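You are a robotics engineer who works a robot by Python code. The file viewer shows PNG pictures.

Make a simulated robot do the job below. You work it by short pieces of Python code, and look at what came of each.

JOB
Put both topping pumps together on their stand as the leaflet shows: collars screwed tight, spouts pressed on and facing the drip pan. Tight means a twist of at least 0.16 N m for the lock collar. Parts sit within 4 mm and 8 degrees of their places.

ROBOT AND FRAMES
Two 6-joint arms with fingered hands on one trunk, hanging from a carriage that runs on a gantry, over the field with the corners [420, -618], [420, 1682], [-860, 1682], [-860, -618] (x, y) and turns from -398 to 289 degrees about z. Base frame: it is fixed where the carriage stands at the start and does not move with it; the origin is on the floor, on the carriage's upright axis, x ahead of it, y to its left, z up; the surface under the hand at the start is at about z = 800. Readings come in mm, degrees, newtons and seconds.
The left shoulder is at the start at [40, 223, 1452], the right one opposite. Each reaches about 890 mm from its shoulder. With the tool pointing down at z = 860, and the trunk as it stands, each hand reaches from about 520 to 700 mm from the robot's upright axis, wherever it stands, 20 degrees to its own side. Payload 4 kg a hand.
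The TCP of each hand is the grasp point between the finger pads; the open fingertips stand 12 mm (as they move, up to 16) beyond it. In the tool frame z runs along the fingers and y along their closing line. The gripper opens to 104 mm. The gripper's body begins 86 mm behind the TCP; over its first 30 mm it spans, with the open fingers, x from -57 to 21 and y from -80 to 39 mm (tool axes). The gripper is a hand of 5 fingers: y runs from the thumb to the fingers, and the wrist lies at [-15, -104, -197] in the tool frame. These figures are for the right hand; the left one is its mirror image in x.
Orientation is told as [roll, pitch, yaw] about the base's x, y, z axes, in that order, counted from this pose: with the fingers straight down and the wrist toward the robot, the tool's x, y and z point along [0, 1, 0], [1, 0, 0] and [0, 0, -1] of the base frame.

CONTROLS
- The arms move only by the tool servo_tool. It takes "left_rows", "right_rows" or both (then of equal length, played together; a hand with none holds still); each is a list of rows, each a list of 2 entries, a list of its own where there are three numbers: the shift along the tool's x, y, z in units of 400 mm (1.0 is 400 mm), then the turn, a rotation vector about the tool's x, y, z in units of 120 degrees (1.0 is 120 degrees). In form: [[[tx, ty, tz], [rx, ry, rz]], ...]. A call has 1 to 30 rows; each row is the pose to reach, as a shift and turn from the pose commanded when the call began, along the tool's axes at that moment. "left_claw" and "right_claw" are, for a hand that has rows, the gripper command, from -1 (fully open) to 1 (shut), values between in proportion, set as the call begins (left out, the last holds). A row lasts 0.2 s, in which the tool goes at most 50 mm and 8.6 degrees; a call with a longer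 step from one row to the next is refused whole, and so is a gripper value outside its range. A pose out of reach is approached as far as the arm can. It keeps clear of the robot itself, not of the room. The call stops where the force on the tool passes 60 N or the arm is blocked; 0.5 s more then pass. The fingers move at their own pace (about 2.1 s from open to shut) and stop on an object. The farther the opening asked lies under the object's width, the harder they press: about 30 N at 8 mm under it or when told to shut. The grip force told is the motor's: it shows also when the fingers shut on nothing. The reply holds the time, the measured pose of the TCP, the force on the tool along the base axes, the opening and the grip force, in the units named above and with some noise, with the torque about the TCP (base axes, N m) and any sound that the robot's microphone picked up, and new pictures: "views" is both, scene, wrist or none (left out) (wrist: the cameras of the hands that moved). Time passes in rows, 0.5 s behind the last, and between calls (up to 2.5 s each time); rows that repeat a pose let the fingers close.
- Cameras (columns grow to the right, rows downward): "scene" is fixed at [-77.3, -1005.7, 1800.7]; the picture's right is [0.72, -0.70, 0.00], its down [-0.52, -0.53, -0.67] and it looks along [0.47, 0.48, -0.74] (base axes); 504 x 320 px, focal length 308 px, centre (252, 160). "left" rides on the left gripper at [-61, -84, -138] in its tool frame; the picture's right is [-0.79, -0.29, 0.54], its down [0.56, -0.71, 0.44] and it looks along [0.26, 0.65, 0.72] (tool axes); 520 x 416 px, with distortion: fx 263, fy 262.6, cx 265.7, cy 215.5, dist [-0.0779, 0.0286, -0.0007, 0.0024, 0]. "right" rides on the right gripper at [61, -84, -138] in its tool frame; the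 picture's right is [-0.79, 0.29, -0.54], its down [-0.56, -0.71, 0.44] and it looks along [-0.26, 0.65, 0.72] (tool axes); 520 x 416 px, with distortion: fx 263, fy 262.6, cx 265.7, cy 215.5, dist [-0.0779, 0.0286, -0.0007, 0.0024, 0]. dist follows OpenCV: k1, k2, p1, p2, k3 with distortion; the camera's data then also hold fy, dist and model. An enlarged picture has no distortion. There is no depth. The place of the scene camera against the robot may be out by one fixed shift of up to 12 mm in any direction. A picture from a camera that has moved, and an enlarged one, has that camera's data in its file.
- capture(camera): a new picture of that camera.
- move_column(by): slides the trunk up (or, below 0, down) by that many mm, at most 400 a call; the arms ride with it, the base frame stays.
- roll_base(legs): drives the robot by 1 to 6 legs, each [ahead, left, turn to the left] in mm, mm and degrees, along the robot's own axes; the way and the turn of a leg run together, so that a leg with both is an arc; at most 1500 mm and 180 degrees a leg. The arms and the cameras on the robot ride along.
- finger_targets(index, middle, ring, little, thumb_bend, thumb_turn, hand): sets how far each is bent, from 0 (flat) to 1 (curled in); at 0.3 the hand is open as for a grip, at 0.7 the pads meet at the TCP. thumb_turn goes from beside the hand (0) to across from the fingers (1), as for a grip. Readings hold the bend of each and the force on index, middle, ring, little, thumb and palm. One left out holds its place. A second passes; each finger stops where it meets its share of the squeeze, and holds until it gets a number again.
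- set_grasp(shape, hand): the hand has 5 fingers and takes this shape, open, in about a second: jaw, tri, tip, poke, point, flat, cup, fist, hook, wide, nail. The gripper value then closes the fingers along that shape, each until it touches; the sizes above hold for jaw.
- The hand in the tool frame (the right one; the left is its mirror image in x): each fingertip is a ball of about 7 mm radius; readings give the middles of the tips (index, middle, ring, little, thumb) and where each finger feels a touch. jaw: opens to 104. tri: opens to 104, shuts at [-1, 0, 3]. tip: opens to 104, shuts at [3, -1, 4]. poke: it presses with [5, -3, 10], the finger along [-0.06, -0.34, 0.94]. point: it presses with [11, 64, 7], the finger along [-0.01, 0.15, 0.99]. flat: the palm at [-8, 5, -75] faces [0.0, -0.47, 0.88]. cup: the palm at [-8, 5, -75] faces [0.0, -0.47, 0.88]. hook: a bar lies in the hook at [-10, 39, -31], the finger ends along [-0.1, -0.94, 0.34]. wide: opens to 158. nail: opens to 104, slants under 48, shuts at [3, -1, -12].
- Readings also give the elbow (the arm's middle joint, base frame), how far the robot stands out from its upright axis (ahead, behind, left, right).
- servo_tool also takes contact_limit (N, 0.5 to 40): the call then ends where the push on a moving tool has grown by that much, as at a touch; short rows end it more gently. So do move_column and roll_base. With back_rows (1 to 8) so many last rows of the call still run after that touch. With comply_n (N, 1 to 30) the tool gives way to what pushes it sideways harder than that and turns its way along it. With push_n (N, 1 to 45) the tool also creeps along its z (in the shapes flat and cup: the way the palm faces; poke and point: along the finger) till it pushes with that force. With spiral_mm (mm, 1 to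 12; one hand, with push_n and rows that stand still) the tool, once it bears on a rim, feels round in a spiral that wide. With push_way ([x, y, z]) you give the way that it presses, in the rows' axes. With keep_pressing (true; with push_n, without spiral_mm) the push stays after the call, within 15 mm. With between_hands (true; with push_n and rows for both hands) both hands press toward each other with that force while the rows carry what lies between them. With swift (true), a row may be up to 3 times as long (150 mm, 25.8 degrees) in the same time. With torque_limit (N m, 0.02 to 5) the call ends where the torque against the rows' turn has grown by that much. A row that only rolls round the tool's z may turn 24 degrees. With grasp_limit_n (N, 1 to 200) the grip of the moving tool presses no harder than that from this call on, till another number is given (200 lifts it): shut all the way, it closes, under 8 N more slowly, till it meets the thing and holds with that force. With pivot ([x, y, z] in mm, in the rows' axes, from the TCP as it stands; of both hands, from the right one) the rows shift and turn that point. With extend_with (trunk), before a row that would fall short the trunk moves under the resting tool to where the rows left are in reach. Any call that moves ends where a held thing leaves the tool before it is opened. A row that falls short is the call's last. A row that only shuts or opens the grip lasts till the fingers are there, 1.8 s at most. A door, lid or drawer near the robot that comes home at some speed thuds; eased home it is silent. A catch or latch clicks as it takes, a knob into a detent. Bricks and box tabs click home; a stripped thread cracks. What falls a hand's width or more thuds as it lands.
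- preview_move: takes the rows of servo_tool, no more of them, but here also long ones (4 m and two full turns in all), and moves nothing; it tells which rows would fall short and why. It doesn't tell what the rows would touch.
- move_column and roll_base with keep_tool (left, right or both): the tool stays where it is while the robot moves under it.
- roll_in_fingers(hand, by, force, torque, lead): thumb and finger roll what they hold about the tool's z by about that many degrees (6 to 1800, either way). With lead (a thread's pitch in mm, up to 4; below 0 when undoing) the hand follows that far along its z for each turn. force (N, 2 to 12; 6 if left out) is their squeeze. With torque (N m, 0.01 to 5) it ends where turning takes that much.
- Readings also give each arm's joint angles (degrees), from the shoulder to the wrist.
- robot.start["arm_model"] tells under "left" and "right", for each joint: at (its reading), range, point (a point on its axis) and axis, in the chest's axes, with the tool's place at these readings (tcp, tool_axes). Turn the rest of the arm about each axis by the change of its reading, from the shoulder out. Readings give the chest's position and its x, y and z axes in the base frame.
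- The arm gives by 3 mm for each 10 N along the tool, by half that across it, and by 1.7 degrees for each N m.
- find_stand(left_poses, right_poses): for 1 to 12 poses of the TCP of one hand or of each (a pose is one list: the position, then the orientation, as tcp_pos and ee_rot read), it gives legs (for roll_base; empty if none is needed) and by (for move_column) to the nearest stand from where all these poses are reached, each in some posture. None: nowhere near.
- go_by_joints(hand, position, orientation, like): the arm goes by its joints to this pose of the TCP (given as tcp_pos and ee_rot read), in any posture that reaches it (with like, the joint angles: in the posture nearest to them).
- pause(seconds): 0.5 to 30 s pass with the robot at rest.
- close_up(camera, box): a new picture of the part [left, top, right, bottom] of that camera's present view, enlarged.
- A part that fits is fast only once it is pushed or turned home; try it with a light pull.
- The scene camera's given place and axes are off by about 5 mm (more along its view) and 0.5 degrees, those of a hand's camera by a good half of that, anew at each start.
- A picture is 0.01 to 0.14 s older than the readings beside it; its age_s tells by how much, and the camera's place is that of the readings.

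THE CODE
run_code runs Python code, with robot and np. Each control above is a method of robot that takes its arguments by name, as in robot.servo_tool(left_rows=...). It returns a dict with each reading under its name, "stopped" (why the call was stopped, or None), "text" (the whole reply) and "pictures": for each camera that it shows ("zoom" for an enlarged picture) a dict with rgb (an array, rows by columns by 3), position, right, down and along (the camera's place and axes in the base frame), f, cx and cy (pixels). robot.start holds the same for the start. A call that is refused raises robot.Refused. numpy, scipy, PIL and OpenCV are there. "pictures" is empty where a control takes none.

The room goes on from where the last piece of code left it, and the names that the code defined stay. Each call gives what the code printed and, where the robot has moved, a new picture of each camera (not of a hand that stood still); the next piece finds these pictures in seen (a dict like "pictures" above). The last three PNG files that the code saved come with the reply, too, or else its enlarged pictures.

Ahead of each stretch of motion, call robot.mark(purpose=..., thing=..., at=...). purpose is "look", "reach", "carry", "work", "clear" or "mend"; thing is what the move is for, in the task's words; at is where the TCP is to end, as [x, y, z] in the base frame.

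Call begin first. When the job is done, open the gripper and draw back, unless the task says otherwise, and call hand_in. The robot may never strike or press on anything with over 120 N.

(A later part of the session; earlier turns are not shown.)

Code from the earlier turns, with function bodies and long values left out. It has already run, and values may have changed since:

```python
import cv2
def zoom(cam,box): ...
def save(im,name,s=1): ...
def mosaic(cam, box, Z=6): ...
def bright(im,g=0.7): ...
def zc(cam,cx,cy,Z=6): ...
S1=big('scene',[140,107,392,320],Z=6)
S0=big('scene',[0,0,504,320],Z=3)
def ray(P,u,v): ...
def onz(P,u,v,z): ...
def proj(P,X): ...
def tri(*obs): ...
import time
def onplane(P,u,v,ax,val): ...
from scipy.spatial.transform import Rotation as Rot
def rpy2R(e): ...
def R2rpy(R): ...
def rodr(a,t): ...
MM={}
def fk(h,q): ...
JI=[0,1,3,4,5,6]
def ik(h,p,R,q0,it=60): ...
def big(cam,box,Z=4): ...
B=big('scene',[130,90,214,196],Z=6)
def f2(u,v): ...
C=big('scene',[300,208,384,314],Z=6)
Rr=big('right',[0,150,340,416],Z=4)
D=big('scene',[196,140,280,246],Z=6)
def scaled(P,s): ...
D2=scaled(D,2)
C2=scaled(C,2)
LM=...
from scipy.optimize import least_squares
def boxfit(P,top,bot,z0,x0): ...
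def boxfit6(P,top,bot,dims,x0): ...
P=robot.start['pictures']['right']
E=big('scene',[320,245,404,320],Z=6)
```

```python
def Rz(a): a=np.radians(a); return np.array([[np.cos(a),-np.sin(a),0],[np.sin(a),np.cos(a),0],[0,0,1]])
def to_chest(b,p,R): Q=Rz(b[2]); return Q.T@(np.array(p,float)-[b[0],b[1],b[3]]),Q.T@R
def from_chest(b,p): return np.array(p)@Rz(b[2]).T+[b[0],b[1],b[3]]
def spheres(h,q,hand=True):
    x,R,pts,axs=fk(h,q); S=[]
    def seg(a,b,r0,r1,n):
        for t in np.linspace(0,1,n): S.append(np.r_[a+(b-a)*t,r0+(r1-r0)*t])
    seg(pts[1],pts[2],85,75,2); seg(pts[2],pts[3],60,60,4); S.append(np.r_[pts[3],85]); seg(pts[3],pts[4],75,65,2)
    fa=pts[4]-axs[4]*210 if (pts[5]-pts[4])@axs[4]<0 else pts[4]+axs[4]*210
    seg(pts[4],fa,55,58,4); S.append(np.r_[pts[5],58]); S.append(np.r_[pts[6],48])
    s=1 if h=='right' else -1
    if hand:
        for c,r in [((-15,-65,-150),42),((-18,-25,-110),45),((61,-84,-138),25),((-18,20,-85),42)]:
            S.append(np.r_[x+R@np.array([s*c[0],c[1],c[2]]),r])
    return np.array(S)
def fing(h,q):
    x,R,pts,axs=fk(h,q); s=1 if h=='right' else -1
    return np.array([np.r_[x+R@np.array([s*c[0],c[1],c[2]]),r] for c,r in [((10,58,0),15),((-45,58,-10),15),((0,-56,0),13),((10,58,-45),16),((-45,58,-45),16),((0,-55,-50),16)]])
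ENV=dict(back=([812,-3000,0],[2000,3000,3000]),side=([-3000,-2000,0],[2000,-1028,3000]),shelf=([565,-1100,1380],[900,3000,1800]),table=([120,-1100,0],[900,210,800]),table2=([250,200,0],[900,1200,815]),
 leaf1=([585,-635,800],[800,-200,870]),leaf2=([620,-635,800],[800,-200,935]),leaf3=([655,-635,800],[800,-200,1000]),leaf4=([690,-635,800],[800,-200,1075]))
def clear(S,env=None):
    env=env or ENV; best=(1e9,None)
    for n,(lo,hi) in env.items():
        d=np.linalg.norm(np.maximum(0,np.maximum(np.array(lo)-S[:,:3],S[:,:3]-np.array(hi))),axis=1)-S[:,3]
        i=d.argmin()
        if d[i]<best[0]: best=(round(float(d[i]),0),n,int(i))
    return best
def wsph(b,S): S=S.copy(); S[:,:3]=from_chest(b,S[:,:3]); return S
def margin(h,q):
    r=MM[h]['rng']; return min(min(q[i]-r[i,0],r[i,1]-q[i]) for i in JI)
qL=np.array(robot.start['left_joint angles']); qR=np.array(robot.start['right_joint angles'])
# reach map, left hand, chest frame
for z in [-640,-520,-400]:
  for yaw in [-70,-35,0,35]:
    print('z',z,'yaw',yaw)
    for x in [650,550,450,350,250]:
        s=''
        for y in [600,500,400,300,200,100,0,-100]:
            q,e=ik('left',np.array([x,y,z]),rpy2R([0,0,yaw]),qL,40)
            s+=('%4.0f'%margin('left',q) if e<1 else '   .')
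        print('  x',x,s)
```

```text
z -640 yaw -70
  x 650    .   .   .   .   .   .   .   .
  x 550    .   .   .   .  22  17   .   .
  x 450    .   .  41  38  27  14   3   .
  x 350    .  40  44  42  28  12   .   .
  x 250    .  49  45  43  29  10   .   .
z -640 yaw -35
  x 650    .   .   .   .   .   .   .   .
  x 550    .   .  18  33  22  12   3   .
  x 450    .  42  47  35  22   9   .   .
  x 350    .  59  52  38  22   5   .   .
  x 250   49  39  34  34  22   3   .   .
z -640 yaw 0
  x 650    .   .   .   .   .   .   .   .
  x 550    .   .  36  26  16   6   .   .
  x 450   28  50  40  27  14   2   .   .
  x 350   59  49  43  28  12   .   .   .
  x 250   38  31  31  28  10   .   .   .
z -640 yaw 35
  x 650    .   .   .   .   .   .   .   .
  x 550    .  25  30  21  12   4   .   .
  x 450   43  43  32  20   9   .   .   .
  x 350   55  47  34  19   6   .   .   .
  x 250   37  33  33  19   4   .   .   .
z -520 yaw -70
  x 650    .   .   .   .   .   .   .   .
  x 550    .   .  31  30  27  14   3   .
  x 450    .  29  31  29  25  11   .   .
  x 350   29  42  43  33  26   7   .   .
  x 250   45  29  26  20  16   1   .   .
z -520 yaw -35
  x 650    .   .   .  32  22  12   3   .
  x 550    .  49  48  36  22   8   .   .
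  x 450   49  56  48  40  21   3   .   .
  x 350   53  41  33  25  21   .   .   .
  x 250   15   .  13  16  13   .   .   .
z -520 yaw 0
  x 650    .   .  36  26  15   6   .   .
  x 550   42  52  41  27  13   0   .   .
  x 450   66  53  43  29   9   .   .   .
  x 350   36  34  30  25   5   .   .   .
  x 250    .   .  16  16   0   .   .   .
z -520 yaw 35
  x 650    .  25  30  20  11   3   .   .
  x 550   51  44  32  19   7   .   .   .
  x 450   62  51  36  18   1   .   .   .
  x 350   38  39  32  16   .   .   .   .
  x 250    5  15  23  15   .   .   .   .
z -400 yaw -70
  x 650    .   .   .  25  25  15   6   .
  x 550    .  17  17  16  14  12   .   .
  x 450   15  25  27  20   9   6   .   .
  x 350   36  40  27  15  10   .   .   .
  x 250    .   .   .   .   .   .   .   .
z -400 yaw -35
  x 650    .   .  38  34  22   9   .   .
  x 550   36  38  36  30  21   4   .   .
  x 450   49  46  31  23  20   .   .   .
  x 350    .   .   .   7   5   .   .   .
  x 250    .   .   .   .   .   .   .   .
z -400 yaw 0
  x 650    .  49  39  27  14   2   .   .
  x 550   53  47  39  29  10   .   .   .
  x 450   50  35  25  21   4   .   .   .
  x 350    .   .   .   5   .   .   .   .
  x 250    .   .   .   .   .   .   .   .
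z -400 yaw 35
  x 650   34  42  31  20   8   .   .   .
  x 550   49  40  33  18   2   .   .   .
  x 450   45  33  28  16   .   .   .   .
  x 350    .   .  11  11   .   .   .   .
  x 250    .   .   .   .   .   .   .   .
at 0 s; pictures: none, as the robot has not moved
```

```python
from scipy.optimize import minimize
CAM0={'right':dict(p=np.array([61,-84,-138.]),R=np.array([[-0.79,0.29,-0.54],[-0.56,-0.71,0.44],[-0.26,0.65,0.72]])),
      'left':dict(p=np.array([-61,-84,-138.]),R=np.array([[-0.79,-0.29,0.54],[0.56,-0.71,0.44],[0.26,0.65,0.72]]))}
def camof(h,p,R):
    c=CAM0[h]; M=(R@c['R'].T).T
    return dict(position=p+R@c['p'],right=M[0],down=M[1],along=M[2],f=263,cx=265.7,cy=215.5)
def cost(v,show=False):
    q=np.zeros(7); q[JI]=v
    S=np.r_[spheres('right',q),fing('right',q)]
    x,R,_,_=fk('right',q)
    rad=np.hypot(S[:,0],S[:,1])+S[:,3]
    c=np.sum(np.maximum(0,rad-395)**2)*0.05+np.sum(np.maximum(0,-415-(S[:,2]-S[:,3]))**2)*0.05+np.sum(np.maximum(0,S[:,1]+S[:,3]+10)**2)*0.05
    c+=np.sum(np.maximum(0,S[-10:,2]+S[-10:,3]+130)**2)*0.05
    P=camof('right',x,R); T=np.array([480,330,-560.])
    d=T-P['position']; d/=np.linalg.norm(d)
    want=P['along']+P['right']*(-0.45)+P['down']*0.0; want/=np.linalg.norm(want)
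    ang=np.degrees(np.arccos(np.clip(d@want,-1,1)))
    c+=ang**2*0.5+np.sum((q-qR)**2)*0.002+max(0,8-margin('right',q))**2
    if show: print(q,'tcp',x,R2rpy(R),'rad',rad.max(),'zmin',(S[:,2]-S[:,3]).min(),'ang',ang,'cam',P['position'],proj(P,T),c)
    return c
rng=np.random.default_rng(0); res=[]
for k in range(8):
    v0=np.array([-20,15,120,0,-40,0.])+rng.normal(0,1,6)*[15,10,10,60,30,60]
    r=minimize(cost,v0,method='Powell',options=dict(maxfev=3000)); res.append((r.fun,r.x))
res.sort(key=lambda t:t[0])
for f,v in res: cost(v,True)
```

```text
[-35.9   9.5   0.  138.7  60.4 -54.4  -5.3] tcp [ 285.1 -101.  -393.7] [ 48.5 -14.7  11.2] rad 400.76201003263066 zmin -420.9499971838295 ang 3.1308509925613706 cam [ 183.4 -185.2 -282.4] [162.3 225.9] 31.226305027778324
[-35.9   9.5   0.  138.7  60.4 -54.4  -5.3] tcp [ 285.  -101.  -393.8] [ 48.5 -14.7  11.2] rad 400.7602854368822 zmin -420.9646033298993 ang 3.1316336041719524 cam [ 183.4 -185.2 -282.4] [162.3 225.9] 31.226305571718804
[-35.9   9.5   0.  138.7  60.3 -54.5  -5.3] tcp [ 285.  -101.  -393.8] [ 48.5 -14.7  11.2] rad 400.75600752458536 zmin -420.9670367054643 ang 3.114593728687826 cam [ 183.5 -185.2 -282.4] [162.3 225.8] 31.226843924738137
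[-35.4   8.    0.  138.8  59.2 -56.   -5.2] tcp [ 286.5  -98.2 -393.7] [ 48.2 -14.4  11.3] rad 401.0728025928356 zmin -420.63375895088 ang 3.0376286486487984 cam [ 185.4 -181.9 -281.5] [162.3 225.2] 31.580267445882086
[-30.7 -15.5   0.  138.3  43.2 -72.3 -12.5] tcp [ 303.7  -51.1 -394.1] [ 45.4 -12.9  10.7] rad 401.27930955853395 zmin -420.63124176195436 ang 2.6165539798459623 cam [ 202.9 -126.6 -276. ] [160.5 224. ] 36.55164480711796
[-31.9  11.    0.  138.   79.3 -77.4 166. ] tcp [ 282.   -63.3 -358.6] [-97.8  36.5 135.6] rad 397.83745144572947 zmin -422.0393610040499 ang 2.577717918549858 cam [ 273.9 -235.3 -372.4] [144.6 203.6] 54.63029262010405
[-57.5  -2.7   0.  125.  -81.   48.1  45.4] tcp [ 211.1  -72.1 -366.4] [-28.2 -41.4  68.1] rad 396.8451065496926 zmin -416.45619925457095 ang 0.9277056633761038 cam [  54.4 -143.3 -352.3] [144.3 215.9] 61.81585476964386
[-64.7  -9.2   0.  142.7  75.4 -42.2 -38. ] tcp [ 172.   -61.2 -397.8] [ 53.1 -17.4  -5.8] rad 389.6370096881008 zmin -427.5270556014674 ang 5.606508039951034 cam [  45.7 -122.6 -297.3] [161.3 241.5] 105.88909570558451
at 0 s; pictures: none, as the robot has not moved
```

```python
from scipy.spatial.transform import Slerp
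ST=dict(robot.start); LOG=[]
def upd(r,show=True):
    for k,v in r.items():
        if k!='pictures': ST[k]=v
    if show: rep(r)
    return r
def rep(r,h='left'):
    print('t',r.get('time'),'stop:',r.get('stopped'))
    for h in ['left','right']:
        if h+'_tcp_pos' in r and (h=='left' or SHOWR):
            print(' ',h,r[h+'_tcp_pos'],r[h+'_ee_rot'],'F',r.get(h+'_contact_force'),'T',r.get(h+'_wrist_torque'),'w',r.get(h+'_gripper_width'),'g',r.get(h+'_gripper_force'),'ff',r.get(h+'_finger forces'))
    known=('time','left_','right_','trunk travel','robot x','stands out','chest ')
    for l in r['text'].split('\n'):
        if not l.startswith(known) or 'touch' in l: print('  |',l)
SHOWR=False
def pose(h='left'): return np.array(ST[h+'_tcp_pos'],float),rpy2R(ST[h+'_ee_rot'])
def base():
    c=ST['chest position']; a=ST['chest axes'][0]
    return np.array([c[0],c[1],ST['robot x, y, heading'][2],c[2]])
def path(p0,R0_,wps,v=40,w=7,blend=40,acc=14):
    P=[np.array(p0,float)]+[np.array(x[0],float) for x in wps]; Rs=[R0_]+[x[1] for x in wps]
    k=v/w
    d=[max(np.linalg.norm(P[i+1]-P[i]),k*np.degrees(Rot.from_matrix(Rs[i+1]@Rs[i].T).magnitude()),1e-3) for i in range(len(P)-1)]
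    s=np.r_[0,np.cumsum(d)]; Lt=s[-1]; sl=Slerp(s,Rot.from_matrix(Rs))
    def lin(t):
        t=min(max(t,0),Lt); return np.array([np.interp(t,s,[p[j] for p in P]) for j in range(3)]),sl(t)
    def at(t):
        for i in range(1,len(P)-1):
            b=min(blend,d[i-1]*0.5,d[i]*0.5)
            if abs(t-s[i])<b:
                u=(t-s[i]+b)/(2*b); pa,ra=lin(s[i]-b); pm,rm=lin(s[i]); pb,rb=lin(s[i]+b)
                rv=(1-u)**2*(ra*rm.inv()).as_rotvec()+u*u*(rb*rm.inv()).as_rotvec()
                return (1-u)**2*pa+2*u*(1-u)*pm+u*u*pb,(Rot.from_rotvec(rv)*rm).as_matrix()
        p,r=lin(t); return p,r.as_matrix()
    n=1
    while True:
        st=np.array([min(v,acc*(i+0.7),acc*(n-i-0.3)) for i in range(n)])
        if st.sum()>=Lt: break
        n+=1
    ts=np.cumsum(st)*Lt/st.sum()
    return [at(t) for t in ts]
def torows(p0,R0_,ps):
    return [[[float(x) for x in R0_.T@(p-p0)/400],[float(x) for x in np.degrees(Rot.from_matrix(R0_.T@R).as_rotvec())/120]] for p,R in ps]
def check(h,ps,b=None,q=None,verbose=True):
    b=base() if b is None else b; q=np.array(ST[h+'_joint angles'] if q is None else q,float); worst=(1e9,); mm=999; emax=0; dq=0
    for p,R in ps:
        q2,e=ik(h,*to_chest(b,p,R),q); dq=max(dq,np.abs(q2-q).max()); q=q2; emax=max(emax,e); mm=min(mm,margin(h,q))
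        c=clear(wsph(b,spheres(h,q)))
        if c[0]<worst[0]: worst=c
    if verbose: print('check',h,'n',len(ps),'ikerr %.1f margin %.0f dq %.0f'%(emax,mm,dq),'clear',worst,'q',q)
    return emax,mm,worst,q
def go(wps,h='left',v=40,w=7,blend=40,acc=14,claw=None,hold=0,dry=False,show=True,**kw):
    p0,R0_=pose(h); ps=path(p0,R0_,wps,v,w,blend,acc); ps+= [ps[-1]]*hold
    e,mm,worst,q=check(h,ps,verbose=dry)
    if dry:
        print(robot.preview_move(**{h+'_rows':torows(p0,R0_,ps[::max(1,int(np.ceil(len(ps)/29)))]+ps[-1:])})['text']); return ps
    if e>3 or worst[0]<5: raise Exception('unsafe path %s %s %s'%(e,mm,worst))
    while ps:
        a={h+'_rows':torows(p0,R0_,ps[:30])}
        if claw is not None: a[h+'_claw']=float(claw)
        r=upd(robot.servo_tool(**a,**kw),show)
        if r['stopped']: break
        p0,R0_=ps[:30][-1]; ps=ps[30:]
    return r
RP=(np.array([285.,-101,-394]),rpy2R([48.5,-14.7,11.2]))
b=base()
pr=path(*pose('right'),[(from_chest(b,RP[0]),RP[1])],v=30,w=5)
LT=(from_chest(b,[500,260,-390]),rpy2R([0,0,36]))
pl=path(*pose('left'),[LT],v=18,w=3.2,acc=9)
print(len(pr),len(pl)); check('right',pr); check('left',pl)
n=max(len(pr),len(pl)); pr+=[pr[-1]]*(n-len(pr)); pl+=[pl[-1]]*(n-len(pl))
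print(robot.preview_move(left_rows=torows(*pose('left'),pl),right_rows=torows(*pose('right'),pr))['text'])
check('left',[(np.array([440,-800,z]),rpy2R([0,0,-8.5])) for z in [1063,1000,950,905]],b=[-100,-618,-45,1453])
```

```text
15 13
check right n 15 ikerr 3.5 margin 4 dq 16 clear (186.0, 'shelf', 18) q [-36.    9.4   0.  138.7  60.4 -54.3  -5.4]
check left n 13 ikerr 0.2 margin 9 dq 5 clear (67.0, 'shelf', 13) q [ 10.6 -14.3   0.  106.5 -34.1 -84.1  27.9]
left hand would fall short: row 12, 13, 14, 15 (row 12: the arm would meet the robot's body; short by 7.0 mm and 1.0 degrees; the last pose is in reach with the trunk moved by -200.0 mm; with extend_with the robot looks for a place from which the rows are in reach)
right hand would fall short: row 2, 3, 4, 5, 6 (row 2: the arm can't take that pose from this posture; short by 10.0 mm and 1.0 degrees; another posture of the arm reaches the last pose; with extend_with the robot looks for a place from which the rows are in reach)
left fingertips at the last pose, as now bent (base frame): [[554.0, 286.0, 1060.0], [542.0, 304.0, 1059.0], [530.0, 321.0, 1063.0], [513.0, 338.0, 1081.0], [453.0, 226.0, 1061.0]]
right fingertips at the last pose, as now bent (base frame): [[337.0, -81.0, 1079.0], [344.0, -93.0, 1064.0], [351.0, -108.0, 1051.0], [354.0, -138.0, 1044.0], [229.0, -110.0, 1042.0]]
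check left n 4 ikerr 0.1 margin 8 dq 60 clear (148.0, 'table', 18) q [  6.4 -10.4   0.   80.6 -36.  -59.2  45.9]
at 0 s; pictures: scene
```

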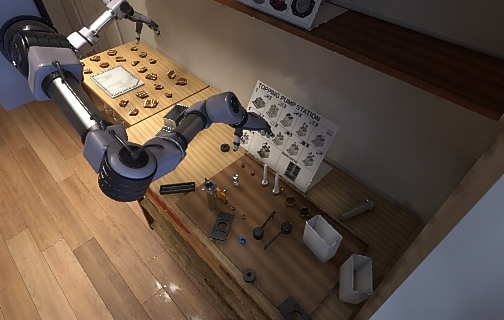

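```python
QP=np.array([-35.9,9.5,0,138.7,60.4,-54.4,-5.3]); SP=np.r_[spheres('right',QP),fing('right',QP)]
def discomf(q):
    c=max(0,5-q[1])**2*1.0+max(0,q[1]-60)**2*0.3+max(0,35-q[3])**2+max(0,q[3]-128)**2+max(0,abs(q[5])-100)**2+max(0,abs(q[4])-145)**2+max(0,abs(q[6])-150)**2+max(0,-50-q[0])**2
    c+=max(0,20-abs(q[5]))**2*0.5
    return c
def stance(poses,b0,q0=None,h='left',zfree=False,wt=1.0,start=None,verbose=True,other=None):
    b0=np.array(b0,float); q0=np.array(ST[h+'_joint angles'] if q0 is None else q0,float)
    O=SP if other is None else other
    def f(v,show=False):
        b=np.array([v[0]*10,v[1]*10,v[2],v[3]*10 if zfree else b0[3]]); q=q0; c=0
        for p,R in poses:
            q,e=ik(h,*to_chest(b,p,R),q,30); cl=clear(wsph(b,spheres(h,q)))
            c+=discomf(q)+e*e*0.5+max(0,25-cl[0])**2*0.5
            if show: print('   q',q,'e %.1f'%e,cl,'chest',to_chest(b,p,R)[0],R2rpy(to_chest(b,p,R)[1]))
        co=clear(wsph(b,O)); c+=max(0,30-co[0])**2+max(0,-610-b[1])**2+max(0,b[0]-410)**2+max(0,b[3]-1540)**2
        c+=wt*(np.hypot(b[0]-b0[0],b[1]-b0[1])*0.1+abs(b[2]-b0[2])*0.6+abs(b[3]-b0[3])*0.3)
        if show: print('base',b,'other',co,'cost %.0f'%c)
        return c
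    s=b0 if start is None else np.array(start,float)
    v0=np.array([s[0]/10,s[1]/10,s[2],s[3]/10])[:4 if zfree else 3]
    r=minimize(f,v0,method='Nelder-Mead',options=dict(maxfev=350,xatol=0.2,fatol=0.3,initial_simplex=np.r_[[v0],v0+np.eye(len(v0))*8]))
    if verbose: f(r.x,True)
    v=r.x; return np.array([v[0]*10,v[1]*10,v[2],v[3]*10 if zfree else b0[3]])
t=time.time()
bA=stance([(np.array([440,-800,z]),rpy2R([0,0,-8.5])) for z in [1060,905]],[-130,-50,-30,1453],start=[-150,-600,-50,1453])
bS=stance([(np.array([480,y,z]),rpy2R([0,0,-68])) for y,z in [(90,1060),(90,905),(10,905)]],bA,start=[-130,-50,-30,1453])
print(time.time()-t)
def jpath(h,q1,b=None,n=14):
    b=base() if b is None else b; q0=np.array(ST[h+'_joint angles']); out=[]
    p0,R0_=pose(h); x,R,_,_=fk(h,q0); dp=p0-from_chest(b,x)
    for t in (1-np.cos(np.linspace(0,np.pi,n+1)[1:]))/2:
        x,R,_,_=fk(h,q0+(np.array(q1)-q0)*t); out.append((from_chest(b,x)+dp*(1-t),Rz(b[2])@R))
    return out
pr=jpath('right',QP,n=18)
print(np.array([p for p,R in pr])[::3])
b=base()
pA=to_chest(bA,[440,-800,1063],rpy2R([0,0,-8.5]))
pl=path(*pose('left'),[(from_chest(b,pA[0]),pA[1])],v=15,w=3.0,acc=7); print(len(pl))
n=max(len(pr),len(pl)); pr+=[pr[-1]]*(n-len(pr)); pl+=[pl[-1]]*(n-len(pl))
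check('right',pr); check('left',pl)
print(robot.preview_move(left_rows=torows(*pose('left'),pl),right_rows=torows(*pose('right'),pr))['text'])
```

```text
q [ 34.4   5.9   0.   67.7 -29.  -86.8  65. ] e 0.0 (155.0, 'side', 17) chest [ 606.7  417.7 -393. ] [ 0.  0. 70.]
   q [ 36.    4.9   0.   34.9 -34.9 -60.5  82.4] e 0.0 (148.0, 'table', 18) chest [ 606.7  417.7 -548. ] [ 0.  0. 70.]
base [ -90.2 -288.7  -78.5 1453. ] other (345.0, 'table', 19) cost 53
   q [  5.   59.9   0.   87.7  90.4 -72.6 -57.8] e 0.2 (97.0, 'shelf', 12) chest [ 446.   519.7 -393. ] [  0.    0.  -52.1]
   q [ 15.2  40.5   0.   59.3  76.2 -72.2 -80.4] e 0.0 (148.0, 'table', 18) chest [ 446.   519.7 -548. ] [  0.    0.  -52.1]
   q [ 11.5  34.    0.   72.5  67.5 -70.9 -68.7] e 0.0 (148.0, 'table', 18) chest [ 467.9  442.8 -548. ] [  0.    0.  -52.1]
base [ -91.2 -287.8  -15.9 1453. ] other (233.0, 'table', 21) cost 38
2.3955721855163574
[[ 436.7 -456.3 1094.5]
 [ 410.7 -418.4 1063. ]
 [ 364.5 -337.9 1022.9]
 [ 320.  -237.2 1010.4]
 [ 294.7 -153.6 1029.4]
 [ 286.8 -108.8 1053.6]]
26
check right n 26 ikerr 0.2 margin 5 dq 5 clear (186.0, 'shelf', 18) q [-35.9   9.5   0.  138.7  60.4 -54.4  -5.3]
check left n 26 ikerr 0.2 margin 28 dq 3 clear (61.0, 'shelf', 13) q [ 34.5   5.9   0.   68.1 -28.9 -87.2  64.6]
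every row is in reach
left fingertips at the last pose, as now bent (base frame): [[637.0, 469.0, 1060.0], [618.0, 478.0, 1059.0], [598.0, 485.0, 1063.0], [574.0, 489.0, 1081.0], [587.0, 363.0, 1061.0]]
right fingertips at the last pose, as now bent (base frame): [[337.0, -81.0, 1080.0], [345.0, -93.0, 1064.0], [351.0, -108.0, 1051.0], [355.0, -138.0, 1045.0], [229.0, -110.0, 1042.0]]
at 0 s; pictures: scene
```

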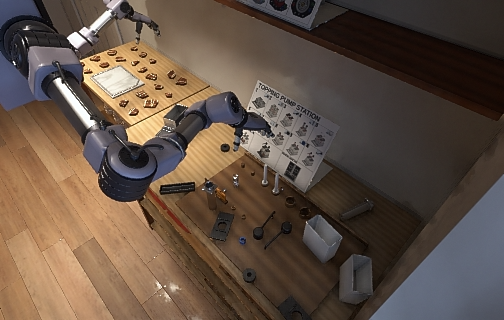

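```python
bA=np.array([-150,-560,-57,1453.])
check('left',[(np.array([440,-800,z]),rpy2R([0,0,-8.5])) for z in [1063,1000,950,905]],b=bA)
b=base(); pr=jpath('right',QP,n=16)
pA=to_chest(bA,[440,-800,1063],rpy2R([0,0,-8.5]))
pl=path(*pose('left'),[(from_chest(b,pA[0]),pA[1])],v=20,w=3.6,acc=8); print(len(pl))
n=max(len(pr),len(pl)); pr+=[pr[-1]]*(n-len(pr)); pl+=[pl[-1]]*(n-len(pl))
check('right',pr); check('left',pl)
tx=robot.preview_move(left_rows=torows(*pose('left'),pl),right_rows=torows(*pose('right'),pr))['text']; print(tx)
if tx.startswith('every'):
    robot.mark(purpose='reach',thing='first jar',at=[440,-800,905])
    SHOWR=True
    r=upd(robot.servo_tool(left_rows=torows(*pose('left'),pl),right_rows=torows(*pose('right'),pr)))
    print(r['text'])
```

```text
check left n 4 ikerr 0.1 margin 25 dq 48 clear (148.0, 'table', 18) q [ 10.9   2.4   0.   75.4 -27.7 -63.   56.2]
16
check right n 16 ikerr 0.1 margin 5 dq 6 clear (187.0, 'shelf', 18) q [-35.9   9.5   0.  138.7  60.4 -54.4  -5.3]
check left n 16 ikerr 0.1 margin 26 dq 4 clear (66.0, 'shelf', 13) q [ 15.6   3.    0.   99.7 -23.8 -89.   43. ]
every row is in reach
left fingertips at the last pose, as now bent (base frame): [[570.0, 401.0, 1060.0], [555.0, 416.0, 1059.0], [539.0, 430.0, 1063.0], [518.0, 443.0, 1081.0], [484.0, 321.0, 1061.0]]
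right fingertips at the last pose, as now bent (base frame): [[337.0, -81.0, 1080.0], [345.0, -93.0, 1064.0], [351.0, -108.0, 1051.0], [355.0, -138.0, 1045.0], [229.0, -110.0, 1042.0]]
t 3.7 stop: None
  left [522.6, 364.4, 1062.6] [0.0, -0.1, 48.7] F [-0.7, 0.6, 0.2] T [0.0, 0.0, 0.01] w 103.8 g 0.1 ff [0.0, 0.0, 0.0, 0.0, 0.0, 0.0]
  right [284.7, -99.9, 1057.7] [48.4, -14.9, 11.4] F [-0.2, 0.3, 0.0] T [-0.01, 0.02, 0.04] w 103.6 g 0.1 ff [0.0, 0.0, 0.1, 0.0, 0.0, 0.0]
  | left joints allow a turn about the tool's z of: [140.0, -60.0]
  | right joints allow a turn about the tool's z of: [20.0, -120.0]
time: 3.7
left_tcp_pos: [522.6, 364.4, 1062.6]
left_ee_rot: [0.0, -0.1, 48.7]
left_contact_force: [-0.7, 0.6, 0.2]
left_wrist_torque: [0.0, 0.0, 0.01]
left_gripper_width: 103.8
left_gripper_force: 0.1
left_shape: jaw
left_bend: [0.3, 0.3, 0.3, 0.3, 0.3, 0.98]
left_finger forces: [0.0, 0.0, 0.0, 0.0, 0.0, 0.0]
left_fingertips: [[-10.8, 57.5, 3.1], [10.4, 59.6, 4.0], [30.5, 59.3, -0.2], [54.9, 55.3, -18.3], [-0.5, -58.4, 2.4]]
left_joint angles: [15.5, 3.1, 0.0, 99.7, -24.0, -89.0, 43.3]
left_elbow: [160.3, 241.9, 1130.4]
right_tcp_pos: [284.7, -99.9, 1057.7]
right_ee_rot: [48.4, -14.9, 11.4]
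right_contact_force: [-0.2, 0.3, 0.0]
right_wrist_torque: [-0.01, 0.02, 0.04]
right_gripper_width: 103.6
right_gripper_force: 0.1
right_shape: jaw
right_bend: [0.3, 0.3, 0.3, 0.3, 0.3, 0.98]
right_finger forces: [0.0, 0.0, 0.1, 0.0, 0.0, 0.0]
right_fingertips: [[11.8, 57.7, 2.6], [-10.1, 58.6, 5.1], [-31.3, 59.3, 0.2], [-54.8, 54.8, -18.2], [-1.2, -59.2, 2.1]]
right_joint angles: [-35.7, 9.2, 0.0, 138.7, 60.2, -54.8, -5.5]
right_elbow: [-133.0, -278.6, 1158.7]
left joints allow a turn about the tool's z of: [140.0, -60.0]
right joints allow a turn about the tool's z of: [20.0, -120.0]
trunk travel left (down, up): [-705.0, 95.0]
robot x, y, heading: [0.4, 3.2, 0.1]
stands out: [580.0, 199.0, 452.0, 338.0]
chest position: [0.5, -0.1, 1453.1]
chest axes: [[1.0, 0.0, 0.0], [0.0, 1.0, 0.0], [0.0, 0.0, 1.0]]
at 4 s; pictures: scene, right, left
```

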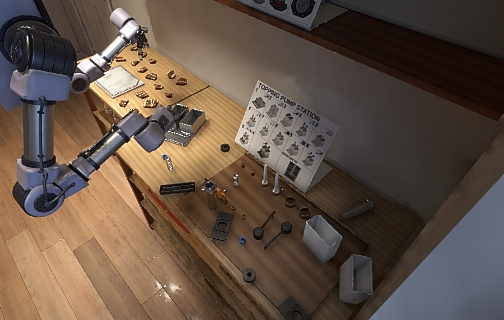

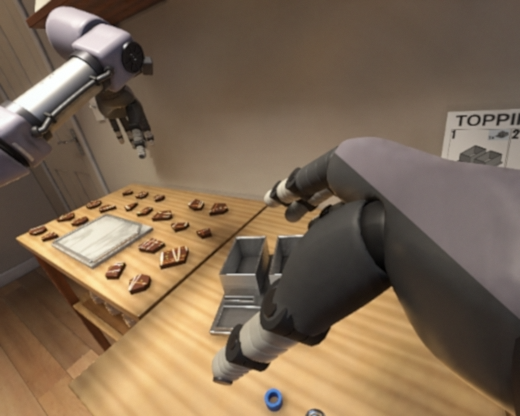

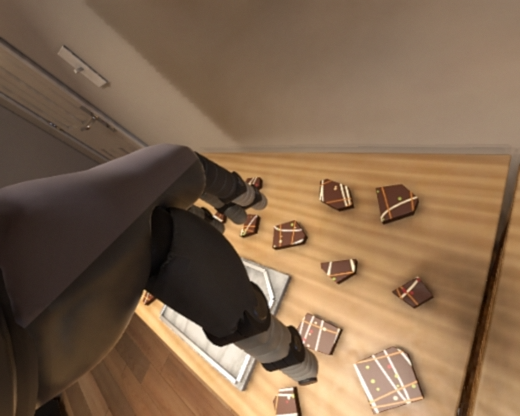

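```python
SHOWR=False
V={}
def reg(name,P,cam,p=None):
    P['cam']=cam; P['name']=name
    if cam!='scene': P['pose']=pose(cam) if p is None else p
    V[name]=P; return P
p00=(np.array(robot.start['right_tcp_pos']),rpy2R(robot.start['right_ee_rot']))
reg('Rr',Rr,'right',p00); reg('D2',D2,'scene'); reg('C2',C2,'scene'); reg('S1',S1,'scene'); reg('S0',S0,'scene')
def view(name,cam,box,Z=4,s=1,g=0.8,fn=None):
    P=big(cam,box,Z)
    if s!=1: P=scaled(P,s)
    reg(name,P,cam); save(bright(P['rgb'],g),(fn or name)+'.png'); return P
view('s1','scene',[95,70,260,185],6,1.5,1.0)
view('r1','right',[0,170,340,416],4)
view('l1','left',[250,130,520,416],4)
```

```text
at 4 s; pictures: s1.png, r1.png, l1.png
```

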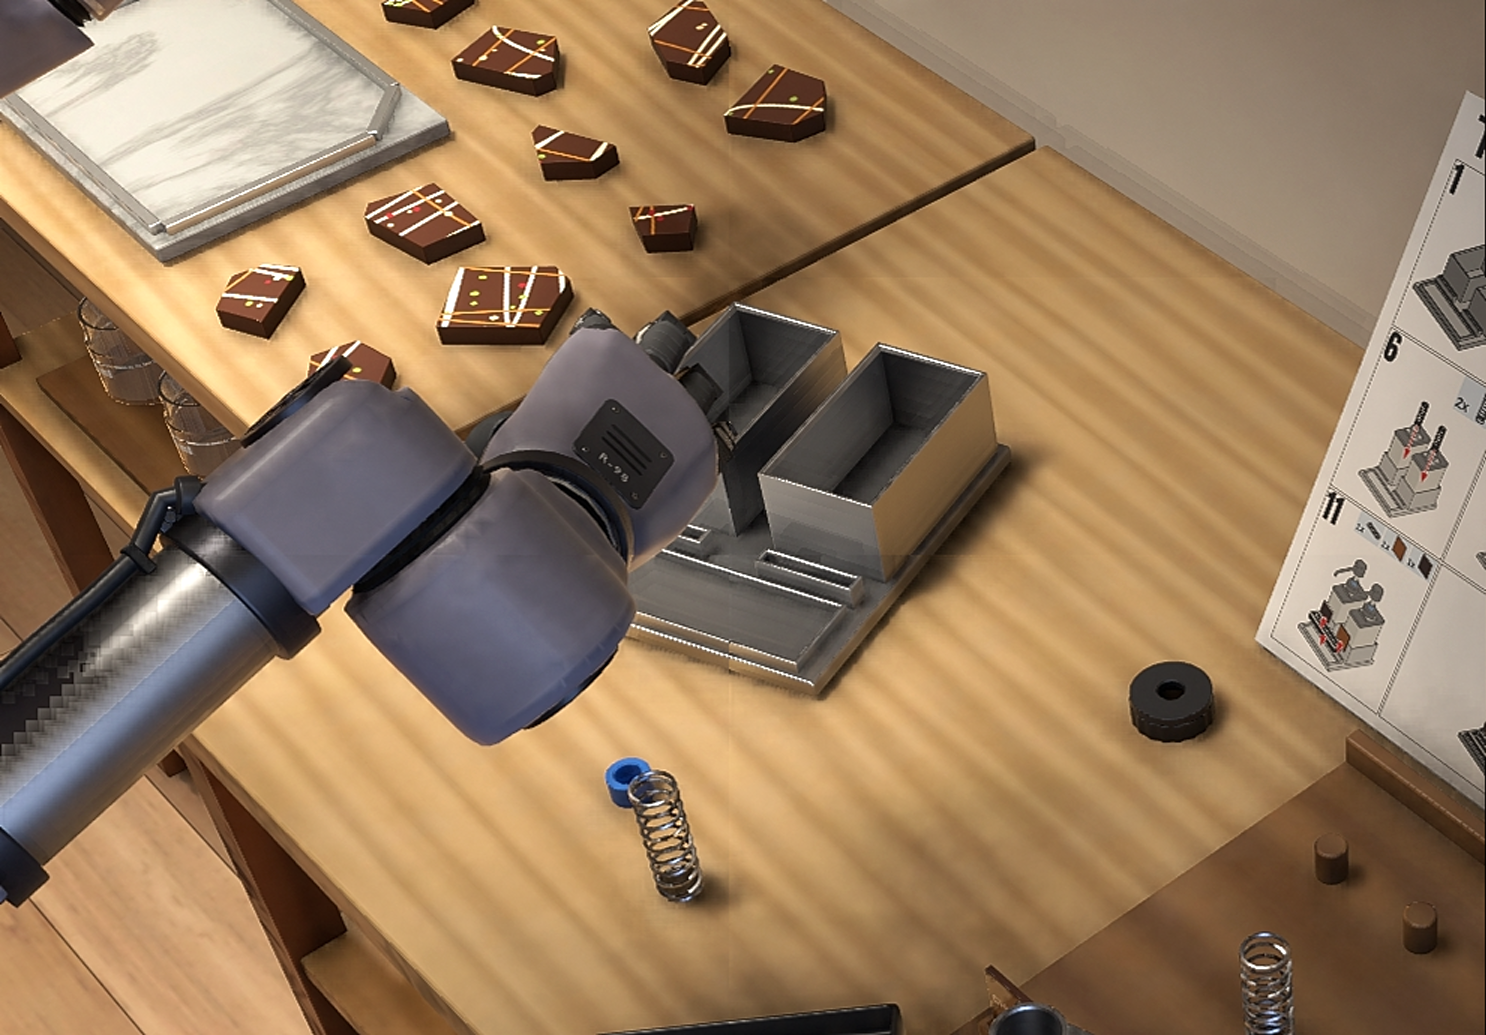

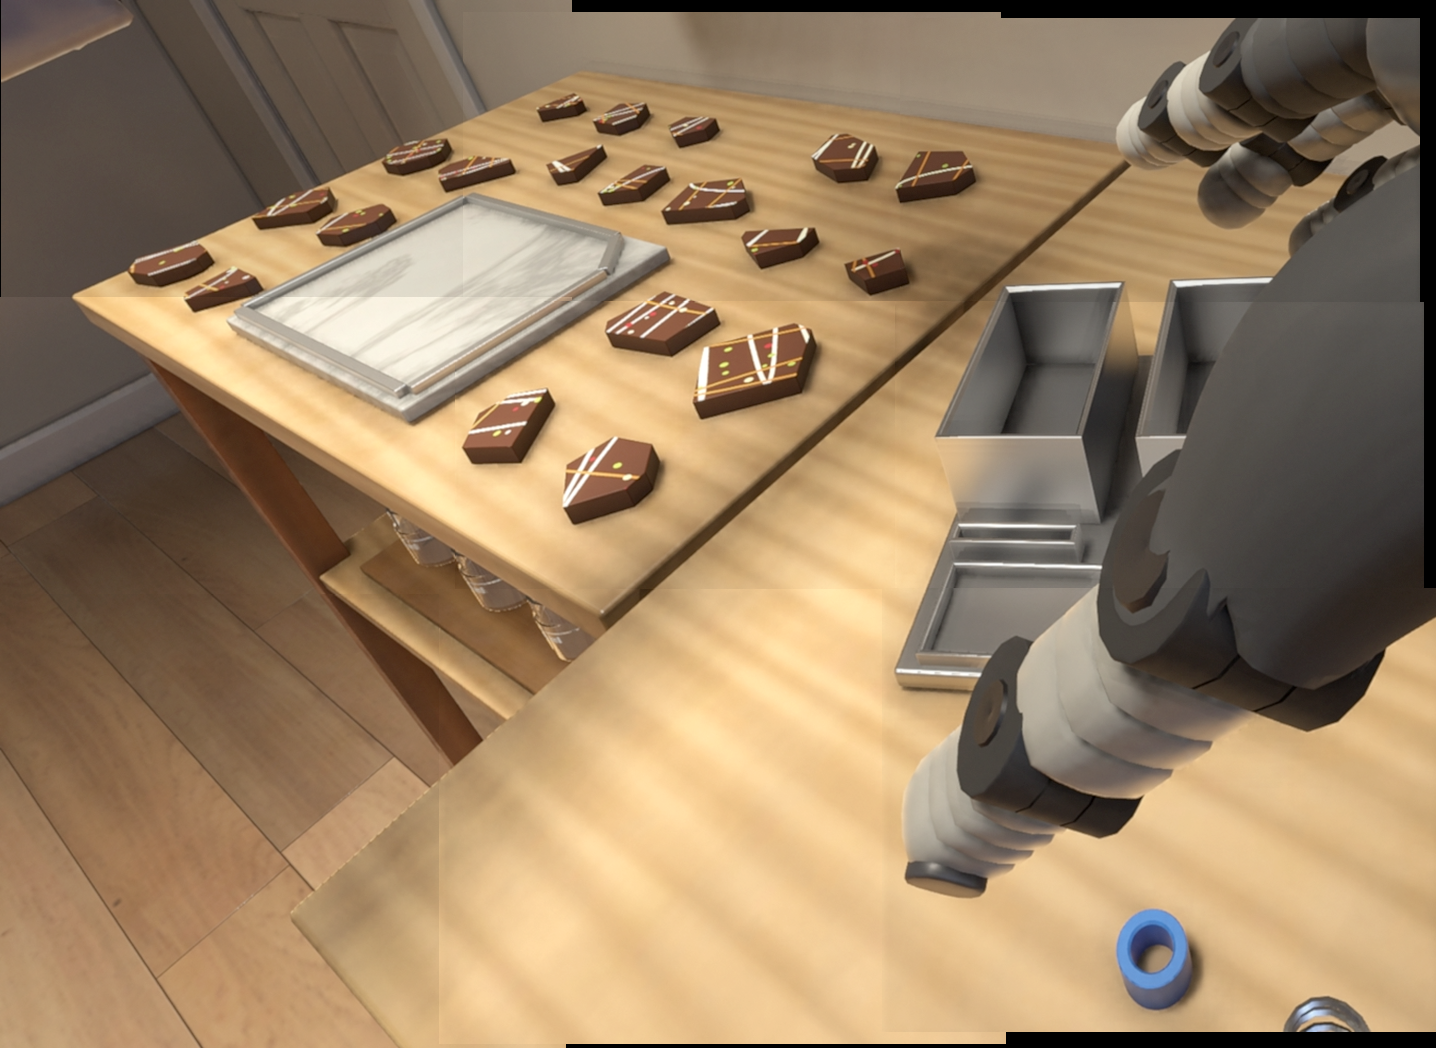

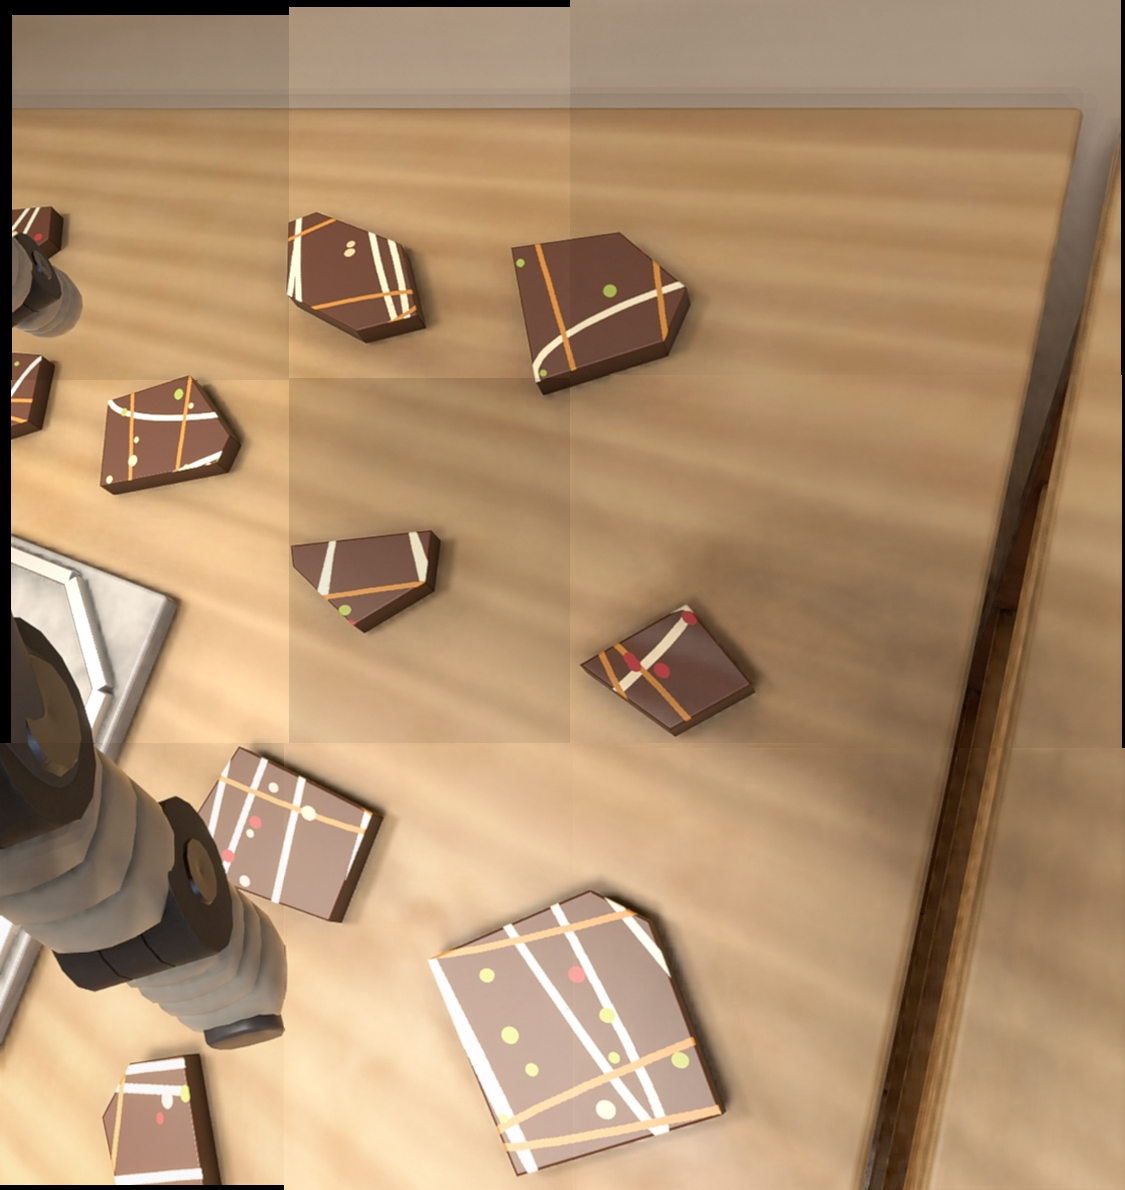

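```python
OBS={}
def ob(v,**k):
    for n,uv in k.items(): OBS.setdefault(n,{})[v]=uv
ob('l1',g1=(610,291),g2=(520,263),g3=(345,610),g4=(487,975),g5=(510,1035),g6=(532,1070),g7=(577,974),g8=(606,1109),g9=(308,813),g10=(179,394),g11=(662,670),slab=(176,600))
ob('r1',g1=(939,166),g3=(750,243),g4=(727,349),g5=(725,365),g6=(730,373),g7=(768,346),g8=(748,380),g9=(679,310),g11=(872,261),slab=(668,250),wLfl=(936,437),wLfr=(1083,437),wLbl=(1006,286),wLbr=(1123,282),wRfl=(1136,437),wRbl=(1170,281),ringL=(1153,948),slab2=(409,411))
ob('s1',g1=(793,99),g2=(732,111),g3=(542,157),g4=(482,277),g5=(474,293),g6=(474,303),g7=(524,286),g8=(494,318),g9=(436,204),g11=(660,213),slab=(449,123),slab2=(163,250),wLbl=(736,303),wLbr=(839,331),wRbl=(879,343),wRbr=(988,373),wRfl=(758,475),wRfr=(873,508),ringL=(628,775),collar=(1171,689),peg1=(1331,844),peg2=(1420,913),railtop=(1346,740),railbot=(1346,764))
for n,(a,b_) in LM.items():
    ob('D2',**{n:a}); ob('Rr',**{n:b_})
reg('B2',scaled(B,2),'scene'); ob('B2',wLfl=(394,332),wLfr=(538,374),wLbr=(697,204),wLbl=(560,165),g4=(223,131),g5=(212,151),g6=(212,164),g7=(276,141),g8=(237,184))
robot.mark(purpose='reach',thing='first jar',at=[440,-800,905])
r=upd(robot.roll_base(legs=[[-75,-280,-28]]))
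print(base(),ST['robot x, y, heading'],ST['chest axes'])
```

```text
t 5.9 stop: None
  left [495.6, -170.3, 1062.0] [0.0, -0.2, 21.0] F [0.6, -0.6, 1.2] T [-0.02, 0.02, 0.02] w 103.8 g 0.1 ff [0.0, 0.0, 0.0, 0.0, 0.1, 0.0]
[-137.7 -252.2  -28.  1450.7] [-133.6, -253.1, -28.0] [[0.8862, -0.4633, 0.0], [0.4633, 0.8862, -0.0002], [0.0001, 0.0001, 1.0]]
at 6 s; pictures: scene, right, left
```

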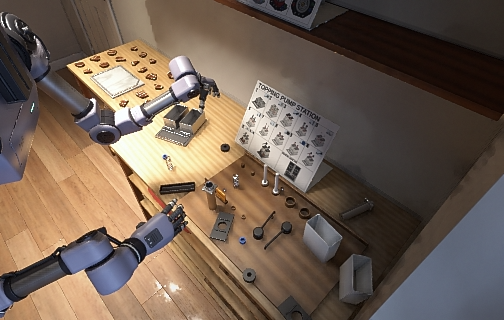

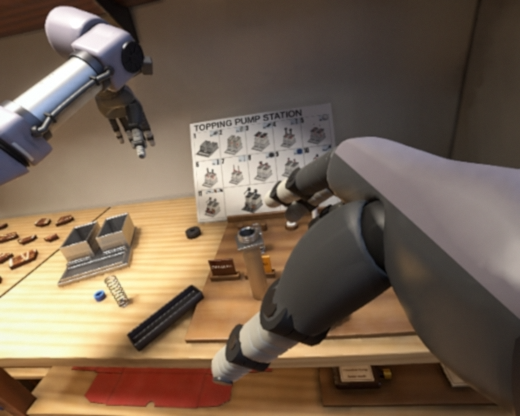

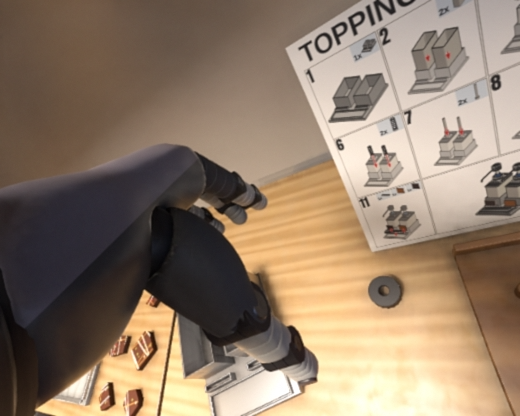

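```python
def base():
    c=ST['chest position']; a=ST['chest axes'][0]
    return np.array([c[0],c[1],np.degrees(np.arctan2(a[1],a[0])),c[2]])
view('s2','scene',[140,75,290,182],6,1.5,1.0)
view('r2','right',[30,100,330,360],5)
view('l2','left',[165,30,520,416],3.5)
```

```text
at 6 s; pictures: s2.png, r2.png, l2.png
```

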